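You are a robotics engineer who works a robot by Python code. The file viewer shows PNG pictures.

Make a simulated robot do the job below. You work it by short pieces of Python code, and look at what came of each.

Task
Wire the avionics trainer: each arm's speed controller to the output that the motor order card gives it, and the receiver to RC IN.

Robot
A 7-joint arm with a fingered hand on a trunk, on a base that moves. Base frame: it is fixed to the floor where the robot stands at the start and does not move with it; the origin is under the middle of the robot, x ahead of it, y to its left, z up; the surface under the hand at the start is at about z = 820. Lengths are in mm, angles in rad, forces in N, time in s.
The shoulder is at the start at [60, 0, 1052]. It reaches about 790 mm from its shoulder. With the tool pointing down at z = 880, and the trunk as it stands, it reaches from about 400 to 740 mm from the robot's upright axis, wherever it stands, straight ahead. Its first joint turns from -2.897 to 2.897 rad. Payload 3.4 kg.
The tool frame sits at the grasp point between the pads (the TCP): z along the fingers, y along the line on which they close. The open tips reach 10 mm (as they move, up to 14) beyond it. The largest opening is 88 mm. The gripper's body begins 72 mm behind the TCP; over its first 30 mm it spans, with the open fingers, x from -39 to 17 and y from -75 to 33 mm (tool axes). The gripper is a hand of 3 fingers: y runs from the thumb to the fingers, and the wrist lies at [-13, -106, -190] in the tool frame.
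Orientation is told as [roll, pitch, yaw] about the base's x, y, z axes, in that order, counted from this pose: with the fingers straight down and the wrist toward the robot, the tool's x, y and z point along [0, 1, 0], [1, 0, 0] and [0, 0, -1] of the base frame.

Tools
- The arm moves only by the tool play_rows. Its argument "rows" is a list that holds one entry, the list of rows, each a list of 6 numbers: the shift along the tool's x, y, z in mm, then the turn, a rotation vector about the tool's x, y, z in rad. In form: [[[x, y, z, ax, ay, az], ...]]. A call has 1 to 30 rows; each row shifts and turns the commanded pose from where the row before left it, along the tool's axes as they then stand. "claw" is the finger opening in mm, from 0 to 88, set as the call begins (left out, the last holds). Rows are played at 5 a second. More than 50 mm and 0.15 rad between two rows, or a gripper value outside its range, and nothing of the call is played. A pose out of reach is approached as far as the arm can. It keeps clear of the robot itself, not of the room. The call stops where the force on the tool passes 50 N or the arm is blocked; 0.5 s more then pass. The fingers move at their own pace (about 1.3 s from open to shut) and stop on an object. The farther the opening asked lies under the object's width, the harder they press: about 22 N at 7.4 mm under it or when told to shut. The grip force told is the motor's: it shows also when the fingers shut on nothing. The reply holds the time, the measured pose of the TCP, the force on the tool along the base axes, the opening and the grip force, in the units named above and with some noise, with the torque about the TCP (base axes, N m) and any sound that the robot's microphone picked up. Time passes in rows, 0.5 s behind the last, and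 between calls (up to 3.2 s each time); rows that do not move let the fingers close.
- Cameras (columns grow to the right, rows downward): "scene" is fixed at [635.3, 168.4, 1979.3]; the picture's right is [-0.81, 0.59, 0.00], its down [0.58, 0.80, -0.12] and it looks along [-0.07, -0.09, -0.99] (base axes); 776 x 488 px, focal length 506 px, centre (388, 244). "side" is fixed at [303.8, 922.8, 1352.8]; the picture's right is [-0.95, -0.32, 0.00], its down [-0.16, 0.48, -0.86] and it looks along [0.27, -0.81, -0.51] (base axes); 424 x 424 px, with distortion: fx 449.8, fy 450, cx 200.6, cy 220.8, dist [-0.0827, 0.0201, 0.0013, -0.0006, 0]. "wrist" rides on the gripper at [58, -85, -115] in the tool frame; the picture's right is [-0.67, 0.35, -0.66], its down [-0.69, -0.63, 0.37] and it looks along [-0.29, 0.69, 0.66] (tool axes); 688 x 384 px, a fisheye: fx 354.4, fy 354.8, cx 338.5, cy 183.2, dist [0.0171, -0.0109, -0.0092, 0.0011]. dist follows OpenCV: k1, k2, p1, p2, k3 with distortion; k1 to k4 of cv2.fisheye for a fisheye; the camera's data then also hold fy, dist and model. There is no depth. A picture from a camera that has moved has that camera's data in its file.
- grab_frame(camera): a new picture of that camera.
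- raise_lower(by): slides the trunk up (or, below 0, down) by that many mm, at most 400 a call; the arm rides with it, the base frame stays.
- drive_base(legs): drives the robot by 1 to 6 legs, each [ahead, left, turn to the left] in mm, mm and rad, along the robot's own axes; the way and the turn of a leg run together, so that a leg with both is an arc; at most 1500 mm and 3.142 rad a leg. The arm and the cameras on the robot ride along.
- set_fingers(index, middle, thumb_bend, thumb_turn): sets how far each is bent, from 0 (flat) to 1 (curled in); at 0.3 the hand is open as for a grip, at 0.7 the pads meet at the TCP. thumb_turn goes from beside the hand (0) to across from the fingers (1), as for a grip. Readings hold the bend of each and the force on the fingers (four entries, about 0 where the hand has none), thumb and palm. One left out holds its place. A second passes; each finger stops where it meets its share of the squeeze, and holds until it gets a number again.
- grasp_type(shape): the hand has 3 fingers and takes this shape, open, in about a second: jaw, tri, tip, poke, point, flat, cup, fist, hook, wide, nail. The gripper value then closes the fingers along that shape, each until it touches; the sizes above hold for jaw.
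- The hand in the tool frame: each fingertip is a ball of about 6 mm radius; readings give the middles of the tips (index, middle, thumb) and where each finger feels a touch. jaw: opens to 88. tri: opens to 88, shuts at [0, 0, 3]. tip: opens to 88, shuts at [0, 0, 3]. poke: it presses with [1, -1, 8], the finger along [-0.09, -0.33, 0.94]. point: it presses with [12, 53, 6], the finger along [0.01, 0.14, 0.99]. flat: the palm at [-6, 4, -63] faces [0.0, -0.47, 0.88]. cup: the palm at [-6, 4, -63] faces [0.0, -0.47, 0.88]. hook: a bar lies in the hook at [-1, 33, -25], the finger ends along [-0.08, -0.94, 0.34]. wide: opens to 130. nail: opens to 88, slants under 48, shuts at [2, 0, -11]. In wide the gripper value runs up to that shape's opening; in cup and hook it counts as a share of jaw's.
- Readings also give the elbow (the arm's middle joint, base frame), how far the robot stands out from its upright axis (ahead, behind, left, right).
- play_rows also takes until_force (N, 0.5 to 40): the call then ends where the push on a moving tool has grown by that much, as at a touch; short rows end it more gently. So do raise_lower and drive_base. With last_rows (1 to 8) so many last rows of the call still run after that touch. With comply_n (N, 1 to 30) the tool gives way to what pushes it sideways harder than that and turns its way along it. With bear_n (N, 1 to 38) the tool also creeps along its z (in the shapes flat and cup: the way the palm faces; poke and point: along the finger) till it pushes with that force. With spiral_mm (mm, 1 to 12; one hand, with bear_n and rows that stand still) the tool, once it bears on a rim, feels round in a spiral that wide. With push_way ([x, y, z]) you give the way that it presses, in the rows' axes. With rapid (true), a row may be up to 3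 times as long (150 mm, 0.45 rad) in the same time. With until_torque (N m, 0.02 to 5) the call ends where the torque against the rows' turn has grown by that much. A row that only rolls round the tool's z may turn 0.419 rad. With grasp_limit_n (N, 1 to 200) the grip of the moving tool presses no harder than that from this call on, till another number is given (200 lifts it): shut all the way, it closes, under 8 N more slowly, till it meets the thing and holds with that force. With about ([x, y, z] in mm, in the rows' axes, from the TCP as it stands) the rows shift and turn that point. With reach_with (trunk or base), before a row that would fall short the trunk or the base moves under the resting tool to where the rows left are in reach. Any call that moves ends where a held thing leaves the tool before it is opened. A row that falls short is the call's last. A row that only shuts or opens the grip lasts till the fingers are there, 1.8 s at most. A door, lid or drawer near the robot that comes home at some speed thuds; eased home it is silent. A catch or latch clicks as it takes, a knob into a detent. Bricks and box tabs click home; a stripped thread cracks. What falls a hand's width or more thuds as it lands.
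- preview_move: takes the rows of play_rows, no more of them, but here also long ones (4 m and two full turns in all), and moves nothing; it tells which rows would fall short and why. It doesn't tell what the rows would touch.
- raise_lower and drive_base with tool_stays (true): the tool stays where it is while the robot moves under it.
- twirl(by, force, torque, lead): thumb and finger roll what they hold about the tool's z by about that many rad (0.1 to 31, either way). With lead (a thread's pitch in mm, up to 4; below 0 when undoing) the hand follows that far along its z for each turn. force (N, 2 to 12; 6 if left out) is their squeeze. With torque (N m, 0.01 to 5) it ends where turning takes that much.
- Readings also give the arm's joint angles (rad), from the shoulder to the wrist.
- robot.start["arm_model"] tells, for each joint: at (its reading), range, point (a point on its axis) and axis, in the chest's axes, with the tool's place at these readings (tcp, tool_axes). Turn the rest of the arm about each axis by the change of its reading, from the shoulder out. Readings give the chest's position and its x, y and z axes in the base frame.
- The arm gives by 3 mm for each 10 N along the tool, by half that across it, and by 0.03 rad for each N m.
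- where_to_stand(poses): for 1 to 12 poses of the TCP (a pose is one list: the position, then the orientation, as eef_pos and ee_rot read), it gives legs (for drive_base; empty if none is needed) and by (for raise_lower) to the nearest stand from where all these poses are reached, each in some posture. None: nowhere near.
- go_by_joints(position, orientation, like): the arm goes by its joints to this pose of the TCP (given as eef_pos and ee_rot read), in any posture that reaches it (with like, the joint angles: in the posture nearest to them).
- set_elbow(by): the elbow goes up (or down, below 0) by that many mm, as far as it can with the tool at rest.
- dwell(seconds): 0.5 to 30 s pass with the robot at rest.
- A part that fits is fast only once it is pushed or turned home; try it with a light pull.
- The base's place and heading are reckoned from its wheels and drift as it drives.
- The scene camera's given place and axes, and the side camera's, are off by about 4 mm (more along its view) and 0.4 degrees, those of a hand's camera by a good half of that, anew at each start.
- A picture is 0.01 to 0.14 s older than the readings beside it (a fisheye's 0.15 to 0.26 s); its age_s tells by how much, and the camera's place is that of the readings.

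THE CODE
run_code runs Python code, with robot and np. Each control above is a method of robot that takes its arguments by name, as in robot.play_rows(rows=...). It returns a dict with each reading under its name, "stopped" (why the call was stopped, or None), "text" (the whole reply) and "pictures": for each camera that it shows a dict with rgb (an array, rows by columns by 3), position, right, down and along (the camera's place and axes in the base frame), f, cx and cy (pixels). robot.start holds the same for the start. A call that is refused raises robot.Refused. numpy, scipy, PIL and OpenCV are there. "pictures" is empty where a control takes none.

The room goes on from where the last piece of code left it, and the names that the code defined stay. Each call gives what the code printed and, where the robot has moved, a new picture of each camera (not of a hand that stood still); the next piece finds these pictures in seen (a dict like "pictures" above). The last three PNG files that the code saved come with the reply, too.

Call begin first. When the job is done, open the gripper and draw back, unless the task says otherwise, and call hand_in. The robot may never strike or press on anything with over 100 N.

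Request:
begin()

```text
The code runs in /workdir/runs/start0.
clock: 0.0
eef_pos: [341.6, -173.7, 1110.8]
ee_rot: [-0.002, -0.002, 0.0]
force: [0.9, -0.8, 0.1]
moment: [0.03, -0.01, -0.06]
gripper_width: 87.4
grasp_force: 0.1
shape: jaw
bend: [0.3, 0.3, 0.3, 0.97]
finger forces: [0.1, 0.1, 0.1, 0.0, 0.1, 0.1]
fingertips: [[5.9, 48.9, 2.4], [-9.0, 50.3, 2.7], [0.4, -50.0, 0.7]]
joint angles: [-0.278, -0.56, -0.775, 2.046, -0.089, 0.934, -0.497]
elbow: [-45.6, -55.1, 1285.6]
trunk travel left (down, up): [-525.0, 65.0]
robot x, y, heading: [-0.8, -2.9, 0.003]
stands out: [405.0, 245.0, 238.0, 237.0]
chest position: [-0.4, -0.5, 1052.8]
chest axes: [[1.0, 0.0, 0.0008], [0.0, 1.0, -0.0002], [-0.0008, 0.0002, 1.0]]
at 0 s; pictures: scene, wrist, side
```

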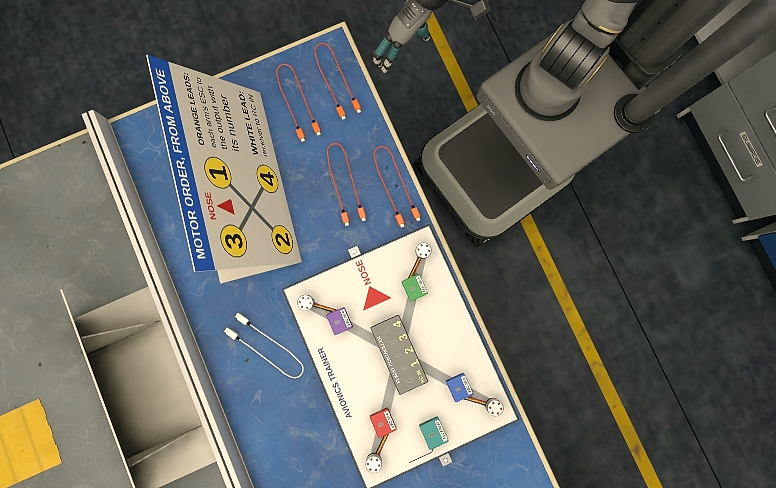

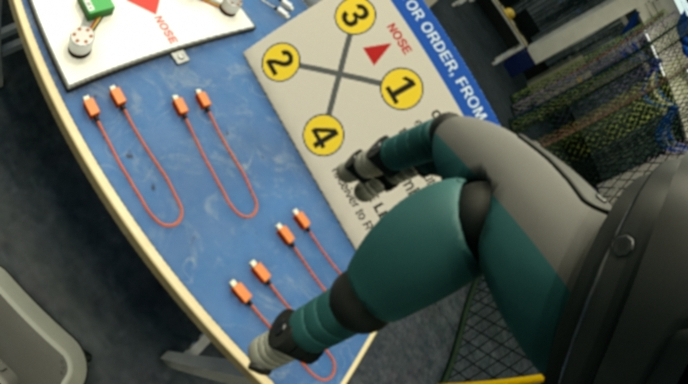

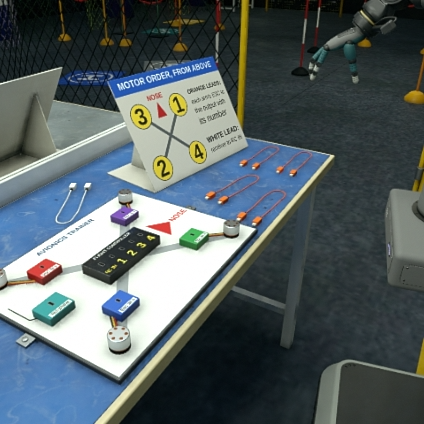

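```python
import numpy as np, cv2, os
from PIL import Image
print(os.getcwd())
for k,v in robot.start.items():
    if k not in ('pictures','text'): print(k, v)
for k,p in robot.start['pictures'].items():
    print(k, {a:b for a,b in p.items() if a!='rgb'})
def crop(rgb,box,s,name):
    im=Image.fromarray(rgb).crop(box)
    im=im.resize((int(im.width*s),int(im.height*s)),Image.LANCZOS); im.save(name)
P=robot.start['pictures']
crop(P['scene']['rgb'],(270,210,530,488),4,'a.png')
crop(P['scene']['rgb'],(200,20,450,290),4,'b.png')
crop(P['side']['rgb'],(0,130,330,390),4,'c.png')
```

```text
/workdir/runs/start0
stopped None
clock 0.0
eef_pos [341.6, -173.7, 1110.8]
ee_rot [-0.002, -0.002, 0.0]
force [0.9, -0.8, 0.1]
moment [0.03, -0.01, -0.06]
gripper_width 87.4
grasp_force 0.1
shape jaw
bend [0.3, 0.3, 0.3, 0.97]
finger forces [0.1, 0.1, 0.1, 0.0, 0.1, 0.1]
fingertips [[5.9, 48.9, 2.4], [-9.0, 50.3, 2.7], [0.4, -50.0, 0.7]]
joint angles [-0.278, -0.56, -0.775, 2.046, -0.089, 0.934, -0.497]
elbow [-45.6, -55.1, 1285.6]
trunk travel left (down, up) [-525.0, 65.0]
robot x, y, heading [-0.8, -2.9, 0.003]
stands out [405.0, 245.0, 238.0, 237.0]
chest position [-0.4, -0.5, 1052.8]
chest axes [[1.0, 0.0, 0.0008], [0.0, 1.0, -0.0002], [-0.0008, 0.0002, 1.0]]
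arm_model {'at': [-0.27821, -0.56025, -0.7751, 2.04587, -0.08954, 0.93375, -0.49777], 'range': [[-2.86234, 2.86234], [-1.46608, 2.05949], [-2.56563, 2.56563], [0.03491, 2.56563], [-2.86234, 2.86234], [-2.00713, 2.00713], [-3.00197, 3.00197]], 'point': [[60.8, -0.2, -153.2], [60.9, -0.2, 0.3], [21.0, -11.6, 66.5], [-45.4, -55.6, 234.0], [42.8, -106.2, 260.7], [237.5, -187.3, 249.9], [279.6, -187.2, 194.0]], 'axis': [[-0.0008, 0.0002, -1.0], [-0.2746, 0.9615, 0.0004], [-0.5102, -0.1461, 0.8475], [0.3742, 0.8496, 0.3717], [0.922, -0.3839, -0.0508], [0.3816, 0.8785, 0.2873], [0.6012, 0.0002, -0.7991]], 'slides': [False, False, False, False, False, False, False], 'tcp': [343.3, -174.5, 60.0], 'tool_axes': [[0.0, 1.0, 0.0003], [1.0, 0.0, -0.0008], [-0.0008, 0.0003, -1.0]]}
scene {'position': array([ 635.3,  168.4, 1979.3]), 'right': array([-0.8097,  0.5868,  0.    ]), 'down': array([ 0.5828,  0.8042, -0.1171]), 'along': array([-0.0687, -0.0948, -0.9931]), 'f': 506.0, 'cx': 388.0, 'cy': 244.0, 'age_s': 0.06}
wrist {'position': array([ 257.3, -114.1, 1227.1]), 'right': array([ 0.3477, -0.6693,  0.6566]), 'down': array([-0.629 , -0.6859, -0.366 ]), 'along': array([ 0.6953, -0.2857, -0.6594]), 'f': 354.4, 'cx': 338.5, 'cy': 183.2, 'fy': 354.8, 'dist': array([ 0.0171, -0.0109, -0.0092,  0.0011]), 'model': 'fisheye', 'age_s': 0.165}
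side {'position': array([ 303.8,  922.8, 1352.8]), 'right': array([-0.9482, -0.3178,  0.    ]), 'down': array([-0.1624,  0.4847, -0.8595]), 'along': array([ 0.2731, -0.8149, -0.5112]), 'f': 449.8, 'cx': 200.6, 'cy': 220.8, 'fy': 450.0, 'dist': array([-0.0827,  0.0201,  0.0013, -0.0006,  0.    ]), 'model': 'radial', 'age_s': 0.111}
at 0 s; pictures: a.png, b.png, c.png
```

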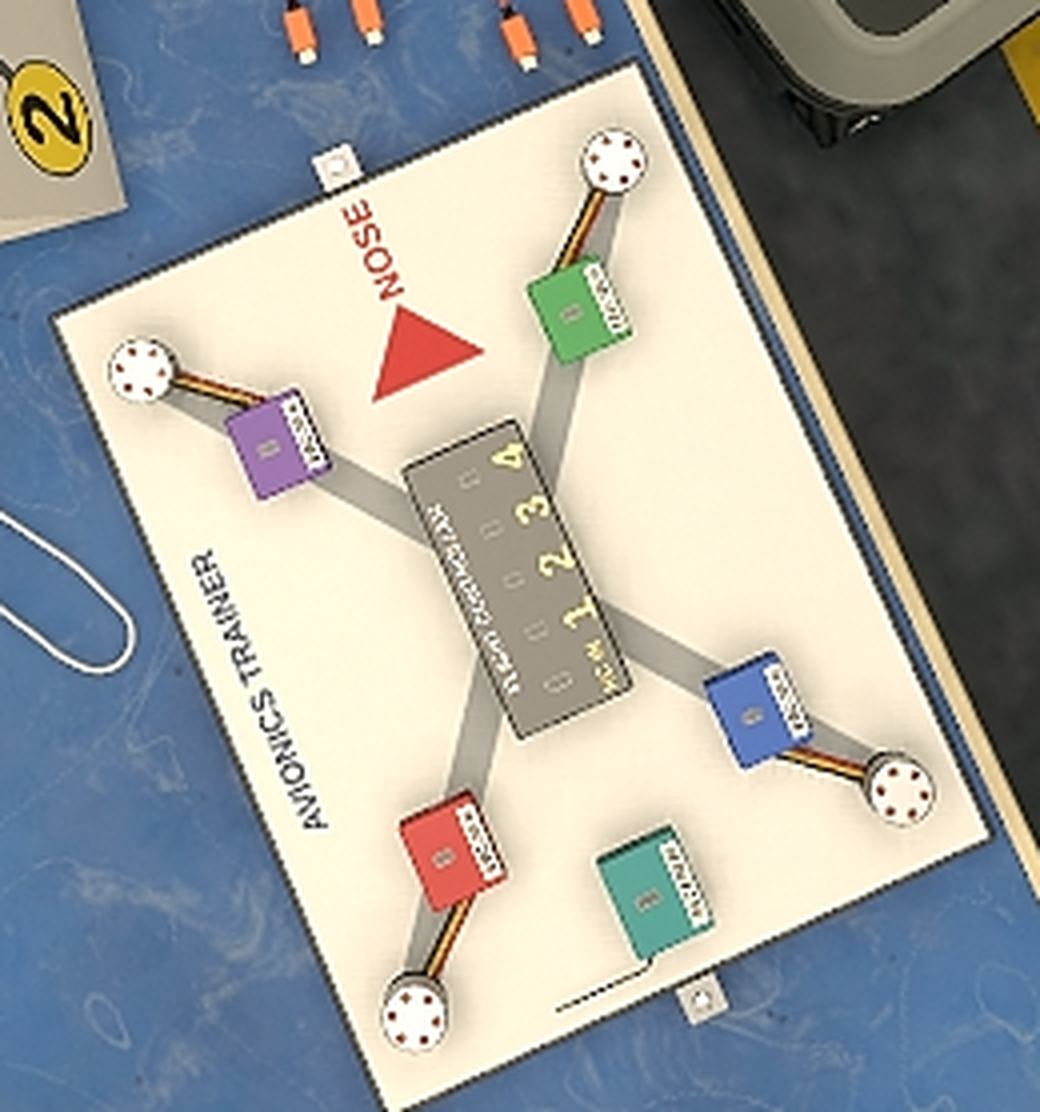

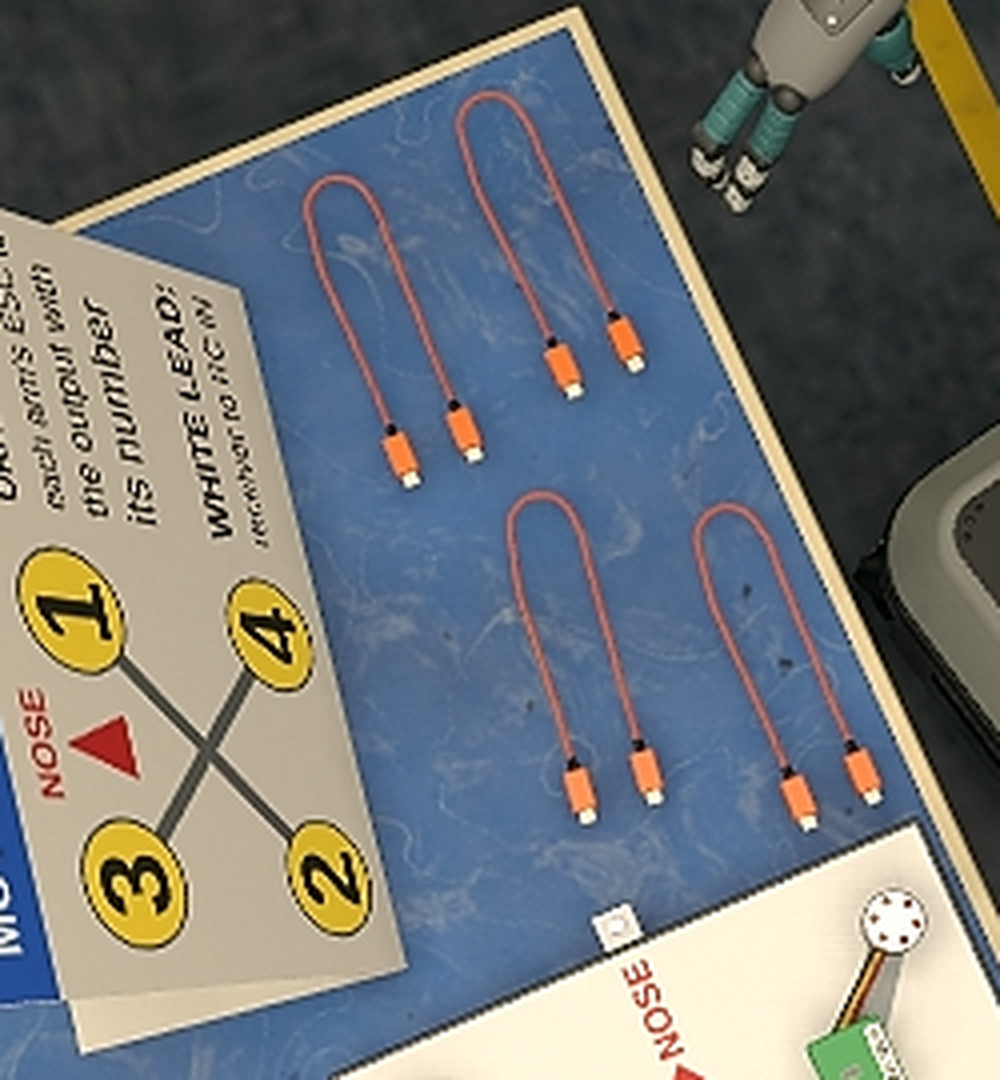

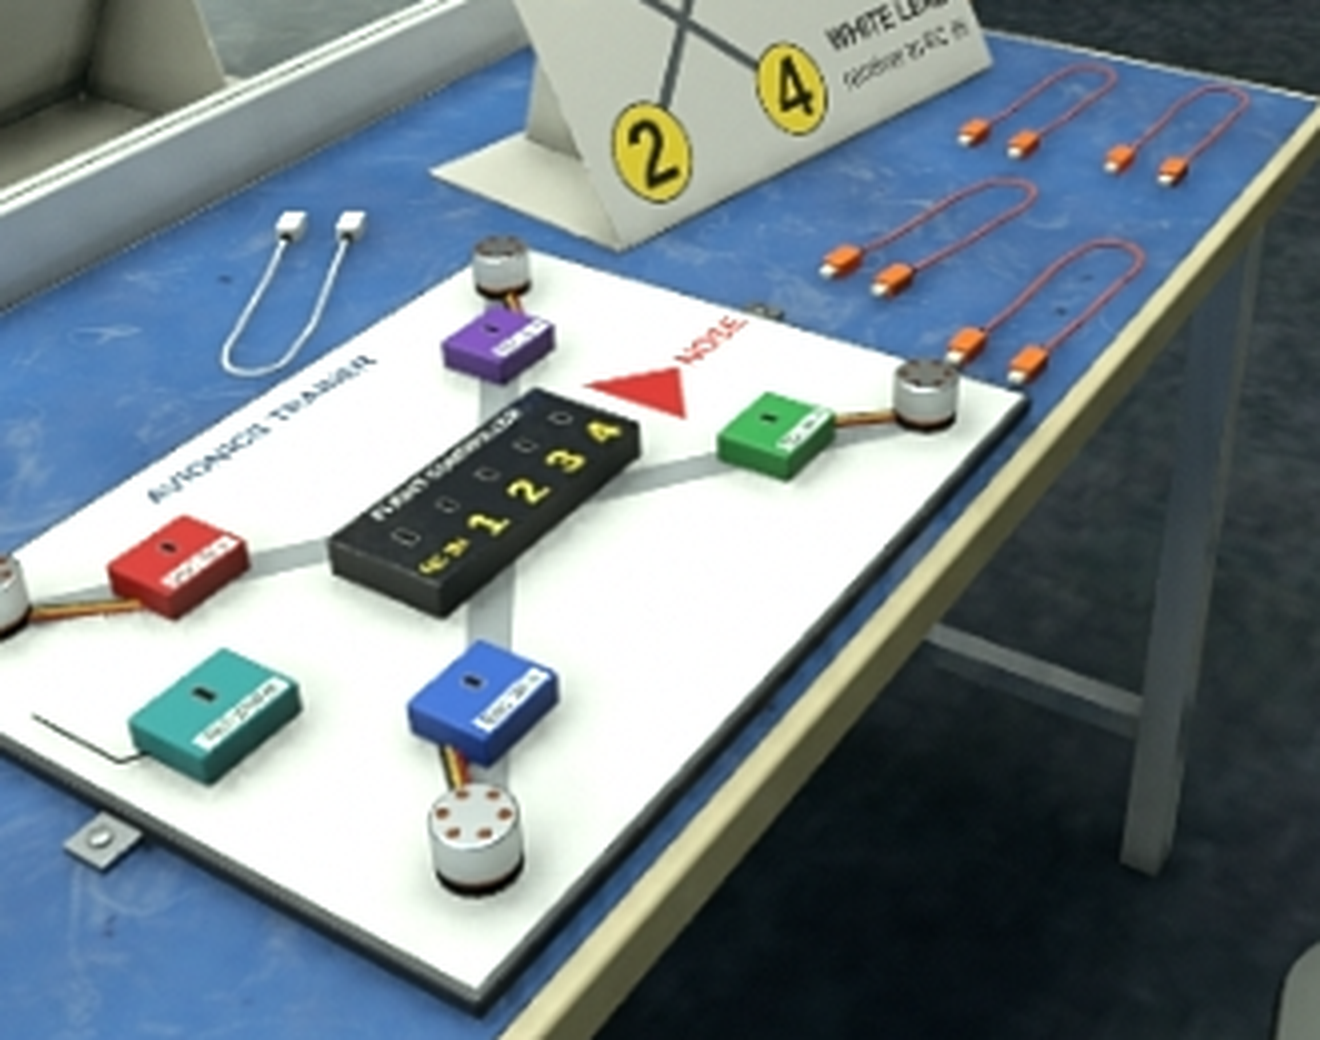

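```python
from scipy.spatial.transform import Rotation as Rot
np.set_printoptions(precision=2,suppress=True,linewidth=160)
R0=np.array([[0,1,0],[1,0,0],[0,0,-1.]]).T
def rot_of(e): return Rot.from_euler('xyz',e).as_matrix()@R0
def eul_of(R): return Rot.from_matrix(R@R0.T).as_euler('xyz')
def camR(c):
    M=np.array([c['right'],c['down'],c['along']],float).T
    u,s,vt=np.linalg.svd(M); return u@vt
def Kof(c): return np.array([[c['f'],0,c['cx']],[0,c.get('fy',c['f']),c['cy']],[0,0,1.]])
def ray(c,uv):
    p=np.array(uv,float).reshape(-1,1,2)
    m=c.get('model')
    if m=='fisheye': n=cv2.fisheye.undistortPoints(p,Kof(c),np.array(c['dist'],float))
    elif m=='radial': n=cv2.undistortPoints(p,Kof(c),np.array(c['dist'],float))
    else: n=cv2.undistortPoints(p,Kof(c),None)
    n=n.reshape(-1,2); d=np.c_[n,np.ones(len(n))]@camR(c).T
    d/=np.linalg.norm(d,axis=1)[:,None]
    return d[0] if np.ndim(uv)==1 else d
def onz(c,uv,z):
    d=ray(c,uv); p=np.array(c['position'],float)
    t=(z-p[2])/d[...,2]
    return p+d*np.asarray(t)[...,None]
def proj(c,X):
    X=np.array(X,float); q=(X.reshape(-1,3)-c['position'])@camR(c)
    m=c.get('model')
    if m=='fisheye':
        r=np.hypot(q[:,0],q[:,1])+1e-12; th=np.arctan2(r,q[:,2]); k=c['dist']
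        td=th*(1+k[0]*th**2+k[1]*th**4+k[2]*th**6+k[3]*th**8)
        uv=np.c_[c['f']*td*q[:,0]/r+c['cx'],c['fy']*td*q[:,1]/r+c['cy']]
    else:
        uv=cv2.projectPoints(q,np.zeros(3),np.zeros(3),Kof(c),np.array(c['dist'],float) if m=='radial' else None)[0].reshape(-1,2)
    return uv[0] if X.ndim==1 else uv
def tri(obs):
    A=np.zeros((3,3));b=np.zeros(3);L=[]
    for c,uv in obs:
        d=ray(c,uv);M=np.eye(3)-np.outer(d,d);A+=M;b+=M@c['position'];L.append((M,c['position']))
    X=np.linalg.solve(A,b); return X,[round(float(np.linalg.norm(M@(X-p))),2) for M,p in L]
S=P['scene'];D=P['side']
a=lambda u,v:(270+u/4-.5,210+v/4-.5)
b=lambda u,v:(200+u/4-.5,20+v/4-.5)
c_=lambda u,v:(u/4-.5,130+v/4-.5)
for n,p,q in [('green',(571,314),(769,418)),('purple',(269,448),(492,328)),('red',(444,858),(168,547)),('blue',(752,715),(474,681)),('rx',(649,901),(204,694)),('4',(469,479),(560,417)),('3',(491,529),(525,445)),('2',(513,580),(486,474)),('1',(535,631),(447,504)),('rc',(557,683),(405,537)),('cornerRR',(988,833),(480,990)),('cornerFR',(636,65),(1022,395)),('mot',(901,792),(475,812))]:
    print(n,*tri([(S,a(*p)),(D,c_(*q))]))
for p,q in [((401,457),(974,131)),((464,431),(1024,144)),((562,368),(1120,158)),((625,342),(1173,171)),((580,793),(843,261)),((647,772),(894,278)),((798,798),(967,343)),((863,773),(1030,362))]:
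    print('plug',*tri([(S,b(*p)),(D,c_(*q))]), onz(S,b(*p),825))
print('table',onz(S,b(578,8),820),onz(S,(558,487),820),onz(S,(0,166),820))
print('white',onz(S,(231,333),825),onz(S,(243,319),825),onz(S,(298,377),821))
print('card',onz(S,b(243,288),820),onz(S,b(405,968),820),onz(S,b(80,1052),820), tri([(S,(146,55)),(D,(215,56))]),tri([(S,(194,272)),(D,(107,81))]))
```

```text
green [572.84 172.73 846.91] [1.82, 1.82]
purple [752.52 134.92 848.4 ] [2.8, 2.8]
red [803.31 370.41 846.6 ] [3.75, 3.75]
blue [622.59 407.43 844.9 ] [2.87, 2.87]
rx [726.63 453.5  845.77] [3.4, 3.4]
4 [672.81 213.28 851.7 ] [2.75, 2.75]
3 [678.87 242.33 851.08] [2.67, 2.67]
2 [685.53 271.84 850.83] [2.99, 2.99]
1 [691.8  300.99 850.67] [2.89, 2.89]
rc [698.45 330.54 849.82] [2.87, 2.87]
cornerRR [554.66 539.31 823.3 ] [2.75, 2.75]
cornerFR [457.27  79.54 829.29] [1.73, 1.73]
mot [581.55 484.99 853.63] [2.49, 2.49]
plug [ 571.99 -274.39  827.24] [1.61, 1.61] [ 570.33 -275.81  825.  ]
plug [ 532.71 -266.18  825.88] [1.52, 1.52] [ 531.17 -267.02  825.  ]
plug [ 462.9  -264.06  825.8 ] [0.79, 0.79] [ 462.   -264.61  825.  ]
plug [ 423.47 -255.35  825.34] [0.95, 0.95] [ 422.46 -255.76  825.  ]
plug [602.34 -49.72 825.17] [1.42, 1.42] [601.   -50.25 825.  ]
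plug [564.37 -36.72 825.98] [1.92, 1.92] [562.49 -37.55 825.  ]
plug [502.12  26.5  825.2 ] [1.42, 1.42] [500.73  26.02 825.  ]
plug [462.66  36.57 825.31] [0.98, 0.98] [461.66  36.25 825.  ]
table [ 321.9  -446.49  820.  ] [568.04 708.11 820.  ] [1185.01 -626.68  820.  ]
white [959.86  14.18 825.  ] [920.55   4.16 825.  ] [893.79 182.19 821.  ]
card [ 586.99 -419.    820.  ] [741.18 -27.12 820.  ] [919.07 -96.58 820.  ] (array([ 726.76, -469.25, 1085.6 ]), [3.75, 3.75]) (array([ 882.42,  -76.64, 1085.63]), [2.41, 2.41])
at 0 s; pictures: none, as the robot has not moved
```

```python
import datetime
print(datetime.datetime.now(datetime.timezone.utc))
Z=[[[0,0,0,0,0,0]]]
ims=[]
for sh in ['jaw','tri','tip','nail']:
    r=robot.grasp_type(shape=sh)
    for cl in (30,14):
        r=robot.play_rows(rows=Z,claw=cl)
        print(sh,cl,r['gripper_width'],r['bend'],r['fingertips'],r['clock'], list(r['pictures']))
    w=robot.grab_frame(camera='wrist')
    ims.append(w['pictures']['wrist']['rgb'])
Image.fromarray(np.vstack([np.hstack(ims[:2]),np.hstack(ims[2:])])).save('a.png')
print(r['text']); print(w['text'])
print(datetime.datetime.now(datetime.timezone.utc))
```

```text
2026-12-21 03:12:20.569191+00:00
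jaw 30 28.9 [0.56, 0.57, 0.57, 1.0] [[5.3, 21.1, 4.0], [-9.2, 21.4, 2.4], [-0.5, -22.6, 1.8]] 3.4 []
jaw 14 13.5 [0.7, 0.65, 0.65, 1.0] [[5.0, 7.9, 2.5], [-9.0, 13.1, 3.0], [0.5, -6.5, 1.6]] 4.6 []
tri 30 29.1 [0.57, 0.57, 0.58, 1.0] [[8.0, 19.8, 2.7], [-7.4, 21.5, 2.9], [0.1, -20.1, 2.5]] 7.3 []
tri 14 15.3 [0.64, 0.64, 0.63, 1.0] [[7.1, 13.8, 3.2], [-6.7, 13.5, 4.1], [0.3, -12.9, 2.2]] 8.7 []
tip 30 31.0 [0.57, 0.93, 0.56, 1.0] [[-0.3, 20.2, 2.7], [-7.5, -2.5, -38.7], [0.4, -20.6, 2.5]] 11.4 []
tip 14 12.5 [0.63, 0.93, 0.64, 1.0] [[0.2, 13.4, 3.1], [-6.8, -2.9, -40.7], [0.4, -13.4, 1.8]] 13.1 []
nail 30 29.1 [0.67, 0.93, 0.48, 1.0] [[0.4, 19.9, -9.8], [-7.8, -3.3, -40.5], [1.0, -21.1, -11.2]] 15.9 []
nail 14 15.9 [0.72, 0.93, 0.5, 1.0] [[1.5, 12.8, -11.5], [-7.8, -3.3, -40.5], [2.0, -15.1, -11.4]] 17.2 []
clock: 17.2
eef_pos: [341.6, -174.8, 1112.4]
ee_rot: [-0.002, -0.002, 0.0]
force: [1.4, -0.5, 0.2]
mean force: [0.04, -0.05, -0.09]
moment: [0.03, -0.01, 0.01]
gripper_width: 15.9
grasp_force: 0.0
shape: nail
bend: [0.72, 0.93, 0.5, 1.0]
finger forces: [0.0, 0.0, 0.0, 0.1, 0.0, 0.1]
fingertips: [[1.5, 12.8, -11.5], [-7.8, -3.3, -40.5], [2.0, -15.1, -11.4]]
joint angles: [-0.281, -0.557, -0.778, 2.044, -0.087, 0.932, -0.499]
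elbow: [-45.7, -56.2, 1283.3]
joints allow a turn about the tool's z of: [2.793, -1.92]
trunk travel left (down, up): [-525.0, 65.0]
robot x, y, heading: [-0.8, -2.9, 0.003]
stands out: [391.0, 245.0, 238.0, 237.0]
chest position: [-0.4, -0.5, 1052.8]
chest axes: [[1.0, 0.0, 0.0008], [0.0, 1.0, -0.0002], [-0.0008, 0.0002, 1.0]]
taken
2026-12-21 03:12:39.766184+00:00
at 17 s; pictures: scene, wrist, side, a.png
```

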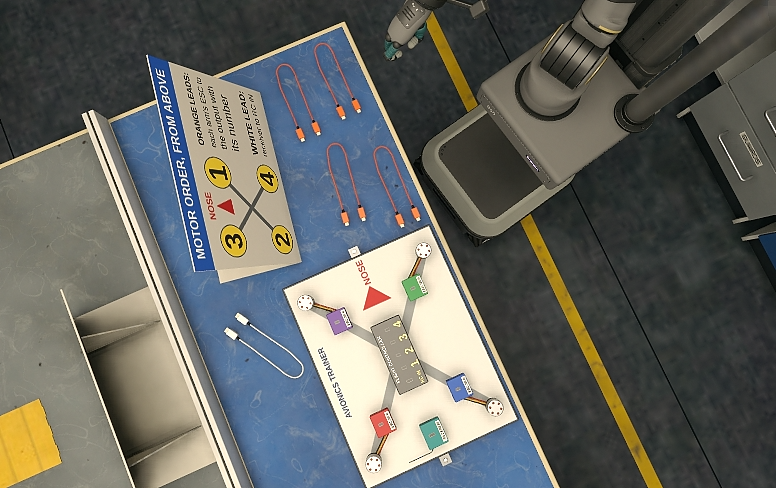

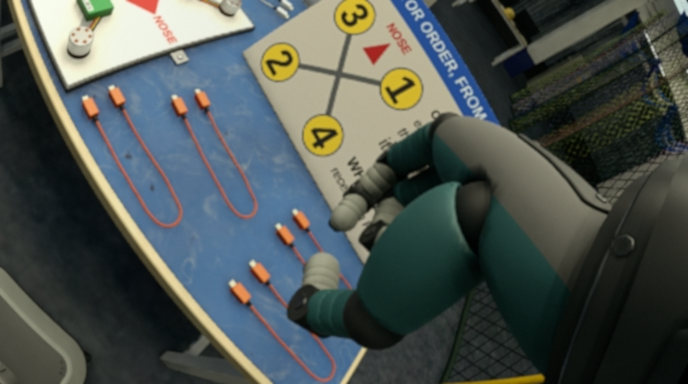

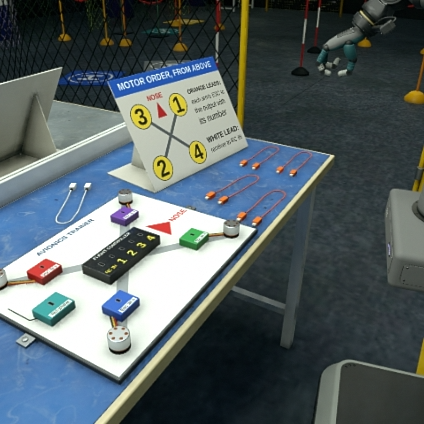

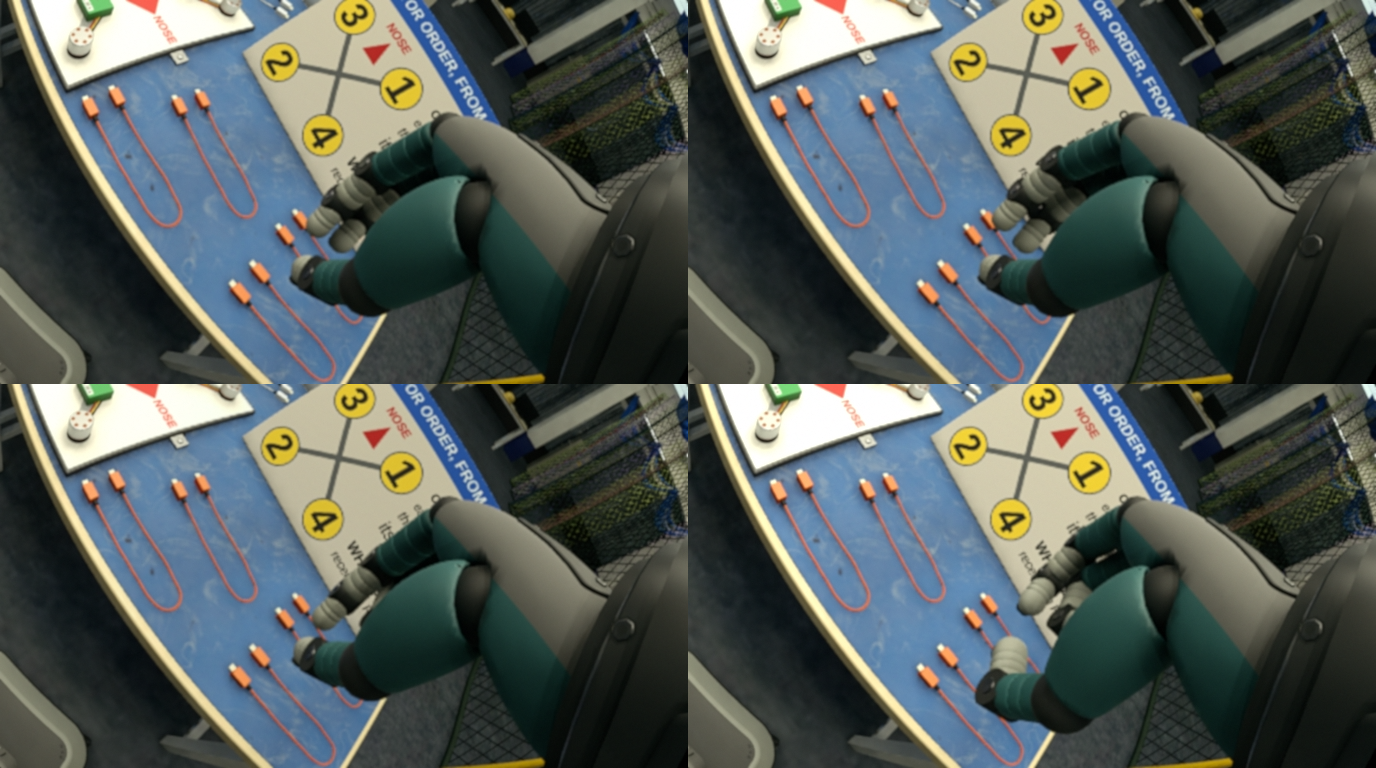

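```python
r=robot.grasp_type(shape='tip')
L=[]
for i in range(8):
    r=robot.dwell(seconds=0.5); L.append(r['eef_pos']+r['ee_rot']+r['chest position']+r['joint angles'])
L=np.array(L); np.set_printoptions(precision=4); print(L.mean(0),L.std(0))
for i in range(4):
    w=robot.grab_frame(camera='wrist'); c=w['pictures']['wrist']; print(c['position'],c['along'],c['right'])
print(w.keys())
np.set_printoptions(precision=2)
TH=np.radians(-12.0)
U=np.array([np.cos(TH),np.sin(TH),0]);V=np.array([-np.sin(TH),np.cos(TH),0]);ZZ=np.array([0,0,1.])
TB=np.array([U,V,ZZ]).T
def B(u,v,z): return TB@np.array([u,v,z],float)
def T(p): return np.array(p,float)@TB
def Rpick(ang,tilt=45):
    # plug points along the horizontal heading ang (deg, table frame); tool z leans toward it
    a=np.radians(ang);d=np.cos(a)*U+np.sin(a)*V;t=np.radians(tilt)
    z=np.sin(t)*d-np.cos(t)*ZZ; x=np.cos(t)*d+np.sin(t)*ZZ
    return np.array([x,np.cross(z,x),z]).T
def Rins(ang=0,tilt=45):
    # fingers point along heading ang; a plug picked at this tilt points down
    a=np.radians(ang);d=np.cos(a)*U+np.sin(a)*V;t=np.radians(tilt)
    z=np.cos(t)*d-np.sin(t)*ZZ; x=-np.sin(t)*d-np.cos(t)*ZZ
    return np.array([x,np.cross(z,x),z]).T
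def pose6(p,R): return [float(x) for x in list(p)+list(eul_of(R))]
ports={'green':(524,288),'purple':(708,288),'red':(709,529),'blue':(524,528),'rx':(616,594),'4':(614,348),'RC':(614,468)}
ins=[pose6(B(*q,868),Rins()) for q in ports.values()]
pk=[pose6(B(*q,826),Rpick(90)) for q in [(616,-150),(467,-162),(599,76),(445,132)]]
for n,ps in [('ins',ins),('pk',pk),('both',ins+pk)]:
    print(n,robot.where_to_stand(poses=ps)['text'])
```

```text
[ 341.5875 -174.8    1112.4      -0.002    -0.002     0.       -0.4      -0.5    1052.8      -0.281    -0.557    -0.778     2.044    -0.087     0.932
   -0.499 ] [0.0331 0.     0.     0.     0.     0.     0.     0.     0.     0.     0.     0.     0.     0.     0.     0.    ]
[ 257.8 -114.  1226.3] [ 0.6961 -0.285  -0.659 ] [ 0.3473 -0.6697  0.6565]
[ 257.8 -114.  1226.3] [ 0.6961 -0.285  -0.659 ] [ 0.3473 -0.6697  0.6565]
[ 257.8 -114.  1226.3] [ 0.6961 -0.285  -0.659 ] [ 0.3473 -0.6697  0.6565]
[ 257.8 -114.  1226.3] [ 0.6961 -0.285  -0.659 ] [ 0.3473 -0.6697  0.6565]
dict_keys(['stopped', 'text', 'taken', 'pictures'])
ins legs: [[150.0, 225.0, 0.0]]
by: 0.0
pk legs: [[0.0, -150.0, 0.0]]
by: 0.0
both legs: [[300.0, 75.0, 0.0]]
by: -300.0
at 22 s; pictures: scene, wrist, side
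```

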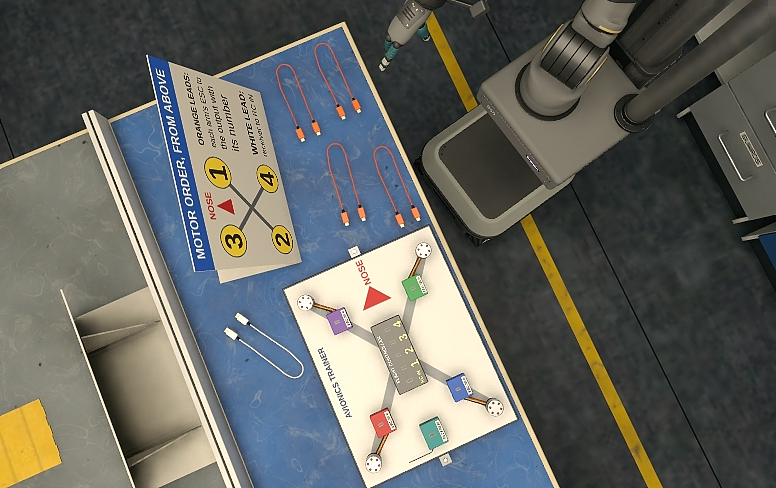

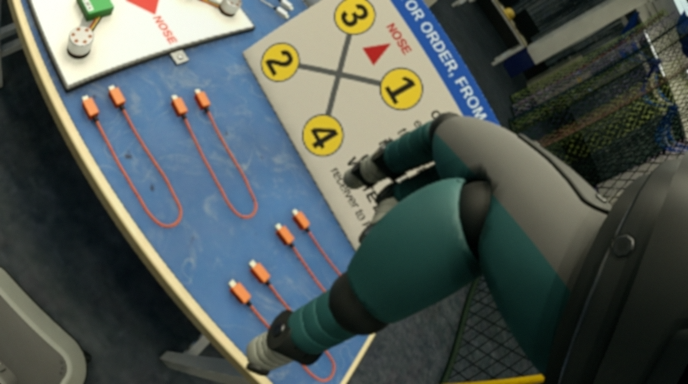

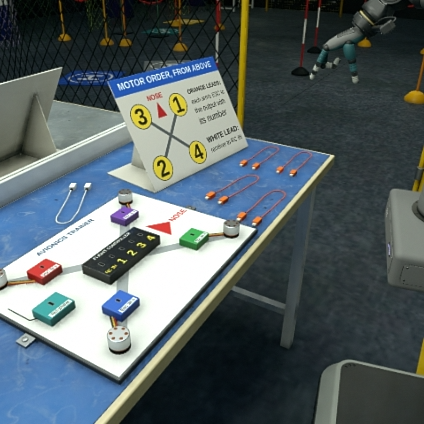

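```python
print('chest',T(onz(S,(477,94),890)),T(onz(S,(553,190),890)),'base',T(onz(S,(420,150),250)),T(onz(S,(478,245),250)))
last=r
def upd(r):
    global last
    if 'eef_pos' in r: last=r
    if r.get('stopped'): print('STOPPED:',r['stopped'])
    for k in r:
        if 'sound' in k or 'heard' in k: print('SOUND',k,r[k])
    return r
def cur(): return np.array(last['eef_pos'],float),rot_of(last['ee_rot'])
def mkrows(way,step=30,astep=0.1,start=None):
    p,R=start if start is not None else cur(); rows=[]
    for q,Q in way:
        q=p if q is None else np.array(q,float); Q=R if Q is None else Q
        w=Rot.from_matrix(R.T@Q).as_rotvec()
        n=max(1,int(np.ceil(max(np.linalg.norm(q-p)/step,np.linalg.norm(w)/astep))))
        d=(q-p)/n; dR=Rot.from_rotvec(w/n).as_matrix()
        for i in range(n):
            rows.append([float(x) for x in list(R.T@d)+list(w/n)]); R=R@dR
        p=q;R=Q
    return rows
def play(rows,**kw):
    for i in range(0,len(rows),30):
        r=upd(robot.play_rows(rows=[rows[i:i+30]],**kw))
        if r['stopped']: break
    return r
def go(p=None,R=None,step=30,astep=0.1,**kw): return play(mkrows([(p,R)],step,astep),**kw)
def path(way,step=30,astep=0.1,**kw): return play(mkrows(way,step,astep),**kw)
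def rel(du=0,dv=0,dz=0,step=30,**kw): return go(cur()[0]+B(du,dv,dz),None,step,**kw)
def prev(way): return robot.preview_move(rows=[mkrows(way,4000,3)])['text']
def st():
    r=last;p,R=cur()
    print('t',r['clock'],'TCP(uvz)',T(p),'zax',T(R[:,2]),'yax',T(R[:,1]),'F',T(r.get('mean force',r['force'])),'w',r['gripper_width'],'g',r['grasp_force'])
    print('   q',r['joint angles'],'elbow',T(r['elbow']),'tips',r['fingertips'][0],r['fingertips'][2])
def shot(cam='wrist'): return robot.grab_frame(camera=cam)['pictures'][cam]
r=upd(robot.drive_base(legs=[[90,0,TH-0.003]]));print(r['text'])
print(prev([(B(500,100,1000),Rpick(90)),(B(500,100,880),Rpick(90)),(B(445,132,826),Rpick(90)),(B(599,76,826),Rpick(90))]))
```

```text
chest [213.97 -49.58 890.  ] [154.81 217.25 890.  ] base [ 265.72 -148.26  250.  ] [222.09 239.22 250.  ]
clock: 23.6
eef_pos: [388.4, -252.5, 1112.7]
ee_rot: [0.0, 0.0, -0.212]
force: [0.0, -0.7, 0.2]
moment: [0.0, 0.0, -0.01]
gripper_width: 88.3
grasp_force: 0.1
shape: tip
bend: [0.3, 0.93, 0.3, 0.97]
finger forces: [0.0, 0.0, 0.0, 0.0, 0.1, 0.0]
fingertips: [[-0.1, 48.7, 2.4], [-7.8, -3.3, -40.5], [-0.1, -50.4, 0.8]]
joint angles: [-0.281, -0.557, -0.778, 2.044, -0.087, 0.932, -0.499]
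elbow: [34.5, -53.7, 1284.8]
trunk travel left (down, up): [-525.0, 65.0]
robot x, y, heading: [92.1, -7.2, -0.214]
stands out: [399.0, 278.0, 271.0, 275.0]
chest position: [88.1, -8.7, 1051.3]
chest axes: [[0.9778, -0.2097, 0.0015], [0.2097, 0.9778, -0.0002], [-0.0015, 0.0005, 1.0]]
would fall short: row 3 (row 3: joint 4 at its end (1 is at the shoulder); short by 43.0 mm and 0.0 rad; another posture of the arm reaches the last pose; with reach_with the robot looks for a place from which the rows are in reach)
fingertips at the last pose, as now bent (base frame): [[651.0, -58.0, 824.0], [593.0, -82.0, 848.0], [553.0, -38.0, 825.0]]
at 24 s; pictures: scene, wrist, side
```

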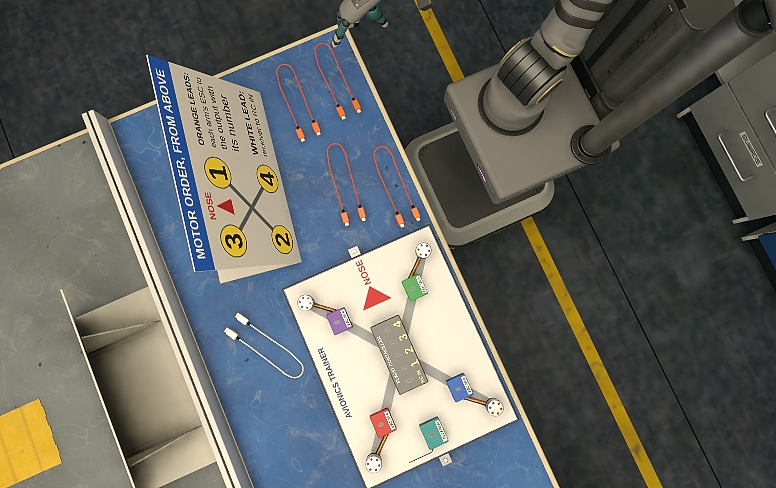

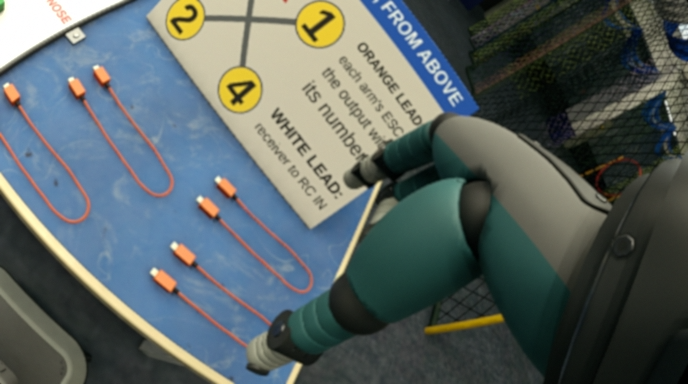

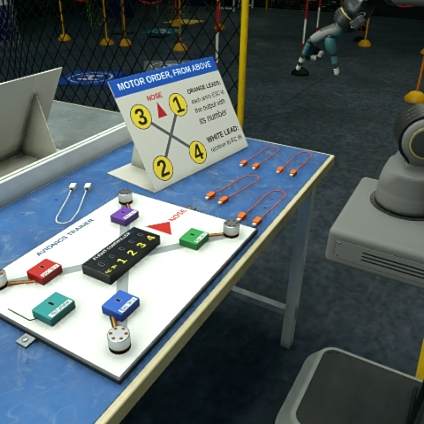

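```python
way=[(B(540,60,1020),Rpick(90)),(B(575,60,890),Rpick(90))]
print(prev(way))
r=path(way,claw=32);st()
c=shot();obs1=c
crop(c['rgb'],(100,60,444,352),3.5,'a.png')
```

```text
every row is in reach
fingertips at the last pose, as now bent (base frame): [[624.0, -68.0, 888.0], [566.0, -92.0, 912.0], [526.0, -48.0, 889.0]]
t 27.0 TCP(uvz) [575.51  59.46 887.9 ] zax [-0.    0.71 -0.71] yax [ 1.  0. -0.] F [-0.2  -0.04 -0.3 ] w 29.7 g 0.0
   q [-1.845, -0.935, -2.018, 2.149, 0.723, 0.168, -0.977] elbow [ 238.21 -191.46 1192.9 ] tips [0.3, 21.5, 3.9] [0.4, -22.8, 3.4]
at 27 s; pictures: scene, wrist, side, a.png
```

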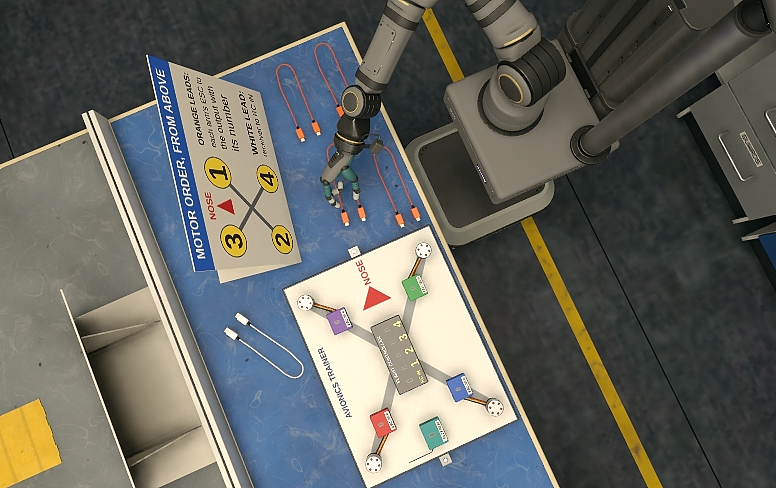

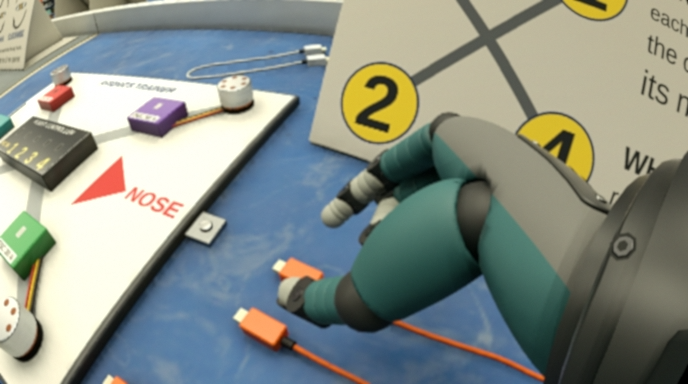

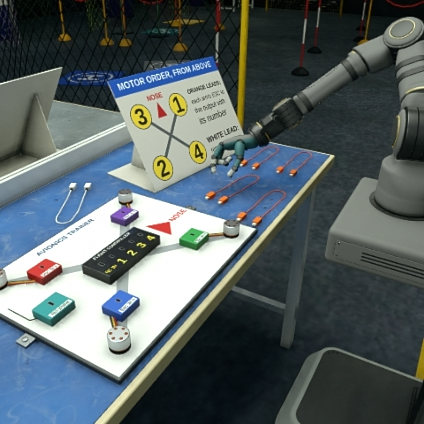

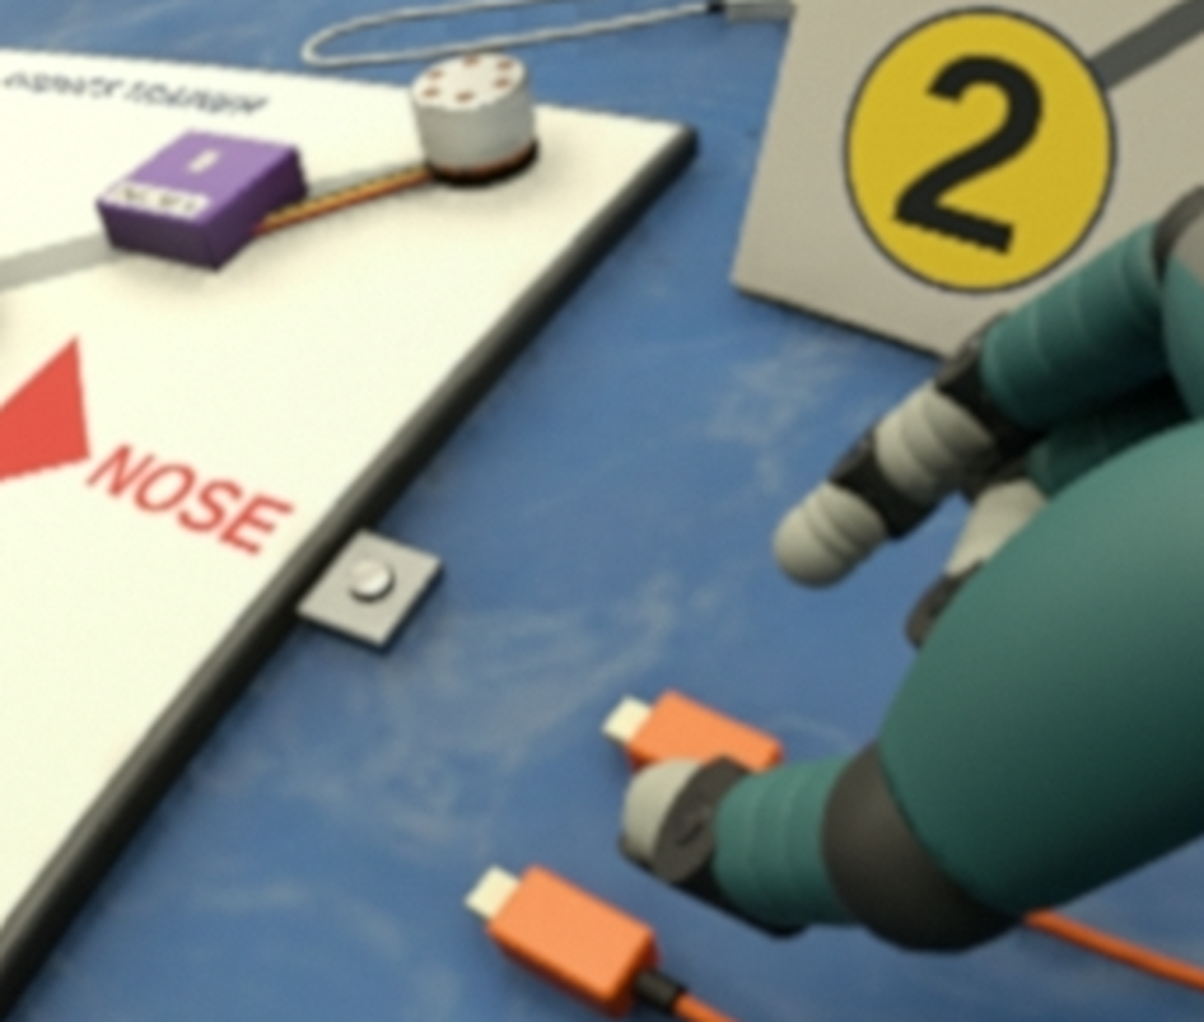

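```python
def ortho(c,u0,v0,z,half=30,s=14,name=None,grid=10,marks=()):
    # top view, up = +u, left = +v
    hu,hv=(half,half) if np.isscalar(half) else half
    nu,nv=int(2*hu*s),int(2*hv*s)
    uu=u0+hu-(np.arange(nu)+.5)/s; vv=v0+hv-(np.arange(nv)+.5)/s
    G=np.stack([np.repeat(uu,nv),np.tile(vv,nu),np.full(nu*nv,z)],1)@TB.T
    m=proj(c,G).reshape(nu,nv,2).astype(np.float32)
    im=cv2.remap(c['rgb'],m[...,0],m[...,1],cv2.INTER_CUBIC)
    im=np.ascontiguousarray(im)
    px=lambda u,v:(int(round((v0+hv-v)*s-.5)),int(round((u0+hu-u)*s-.5)))
    if grid:
        for u in np.arange(np.ceil((u0-hu)/grid)*grid,u0+hu,grid):
            cv2.putText(im,'%d'%u,(2,px(u,0)[1]+4),0,0.45,(255,0,255),1)
            for v in np.arange(np.ceil((v0-hv)/grid)*grid,v0+hv,grid):
                cv2.drawMarker(im,px(u,v),(255,0,255),cv2.MARKER_CROSS,5,1)
        for v in np.arange(np.ceil((v0-hv)/grid)*grid,v0+hv,grid):
            cv2.putText(im,'%d'%v,(px(0,v)[0]-14,13),0,0.45,(255,0,255),1)
    for u,v in marks: cv2.drawMarker(im,px(u,v),(0,255,0),cv2.MARKER_TILTED_CROSS,9,1)
    if name: Image.fromarray(im).save(name)
    return im
views=[]
def snap():
    upd(robot.dwell(seconds=0.5)); c=shot(); c['tcp']=cur(); c['rd']=last; views.append(c); return c
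snap()
for p,R in [((575,30,850),Rpick(90)),((620,30,850),Rpick(90)),((590,70,870),Rpick(130)),((570,20,860),Rpick(65,35))]:
    go(B(*p),R);snap();st()
ims=[ortho(c,572,82,828,(40,30),8) for c in views]
Image.fromarray(np.vstack([np.hstack(ims[:3]),np.hstack(ims[3:]+[ims[0]*0])])).save('a.png')
for c in views:
    p,R=c['tcp'];print(R.T@(c['position']-p), Rot.from_matrix(R.T@camR(c)).as_rotvec()*1000)
```

```text
t 28.9 TCP(uvz) [575.72  32.51 847.7 ] zax [-0.    0.71 -0.71] yax [ 1.  0. -0.] F [ 0.31 -0.16  0.03] w 29.7 g 0.0
   q [-1.836, -1.065, -2.114, 2.084, 0.644, 0.19, -1.052] elbow [ 241.46 -210.6  1159.8 ] tips [0.3, 21.5, 3.9] [0.4, -22.8, 3.4]
t 30.2 TCP(uvz) [621.53  28.65 852.9 ] zax [ 0.    0.71 -0.71] yax [1.   0.   0.01] F [-0.19 -0.17 -0.05] w 29.8 g 0.1
   q [-2.004, -1.056, -2.182, 1.894, 0.639, 0.262, -0.963] elbow [ 275.4  -191.83 1162.1 ] tips [0.3, 21.5, 3.9] [0.4, -22.8, 3.4]
t 32.6 TCP(uvz) [586.91  70.77 869.  ] zax [-0.45  0.54 -0.71] yax [ 0.77  0.64 -0.  ] F [0.06 0.26 0.13] w 29.8 g 0.0
   q [-2.293, -1.1, -2.285, 1.501, 0.257, 0.951, -0.876] elbow [ 326.75 -153.01 1149.9 ] tips [0.3, 21.5, 3.9] [0.4, -22.8, 3.4]
t 35.9 TCP(uvz) [570.42  19.93 861.1 ] zax [ 0.24  0.52 -0.82] yax [ 0.91 -0.42 -0.  ] F [-0.07 -0.08 -0.18] w 29.8 g 0.0
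   q [-1.772, -0.942, -1.934, 2.365, 0.553, -0.433, -0.627] elbow [ 226.12 -199.04 1198.7 ] tips [0.3, 21.5, 3.9] [0.4, -22.8, 3.4]
[  60.37  -84.41 -114.06] [-724.77  818.12 2284.17]
[  58.88  -85.49 -113.84] [-725.43  819.57 2280.44]
[  60.79  -85.36 -113.86] [-726.63  815.89 2282.19]
[  58.52  -82.73 -115.14] [-725.78  811.79 2284.06]
[  60.7   -85.03 -113.5 ] [-725.48  819.43 2283.43]
at 36 s; pictures: scene, wrist, side, a.png
```

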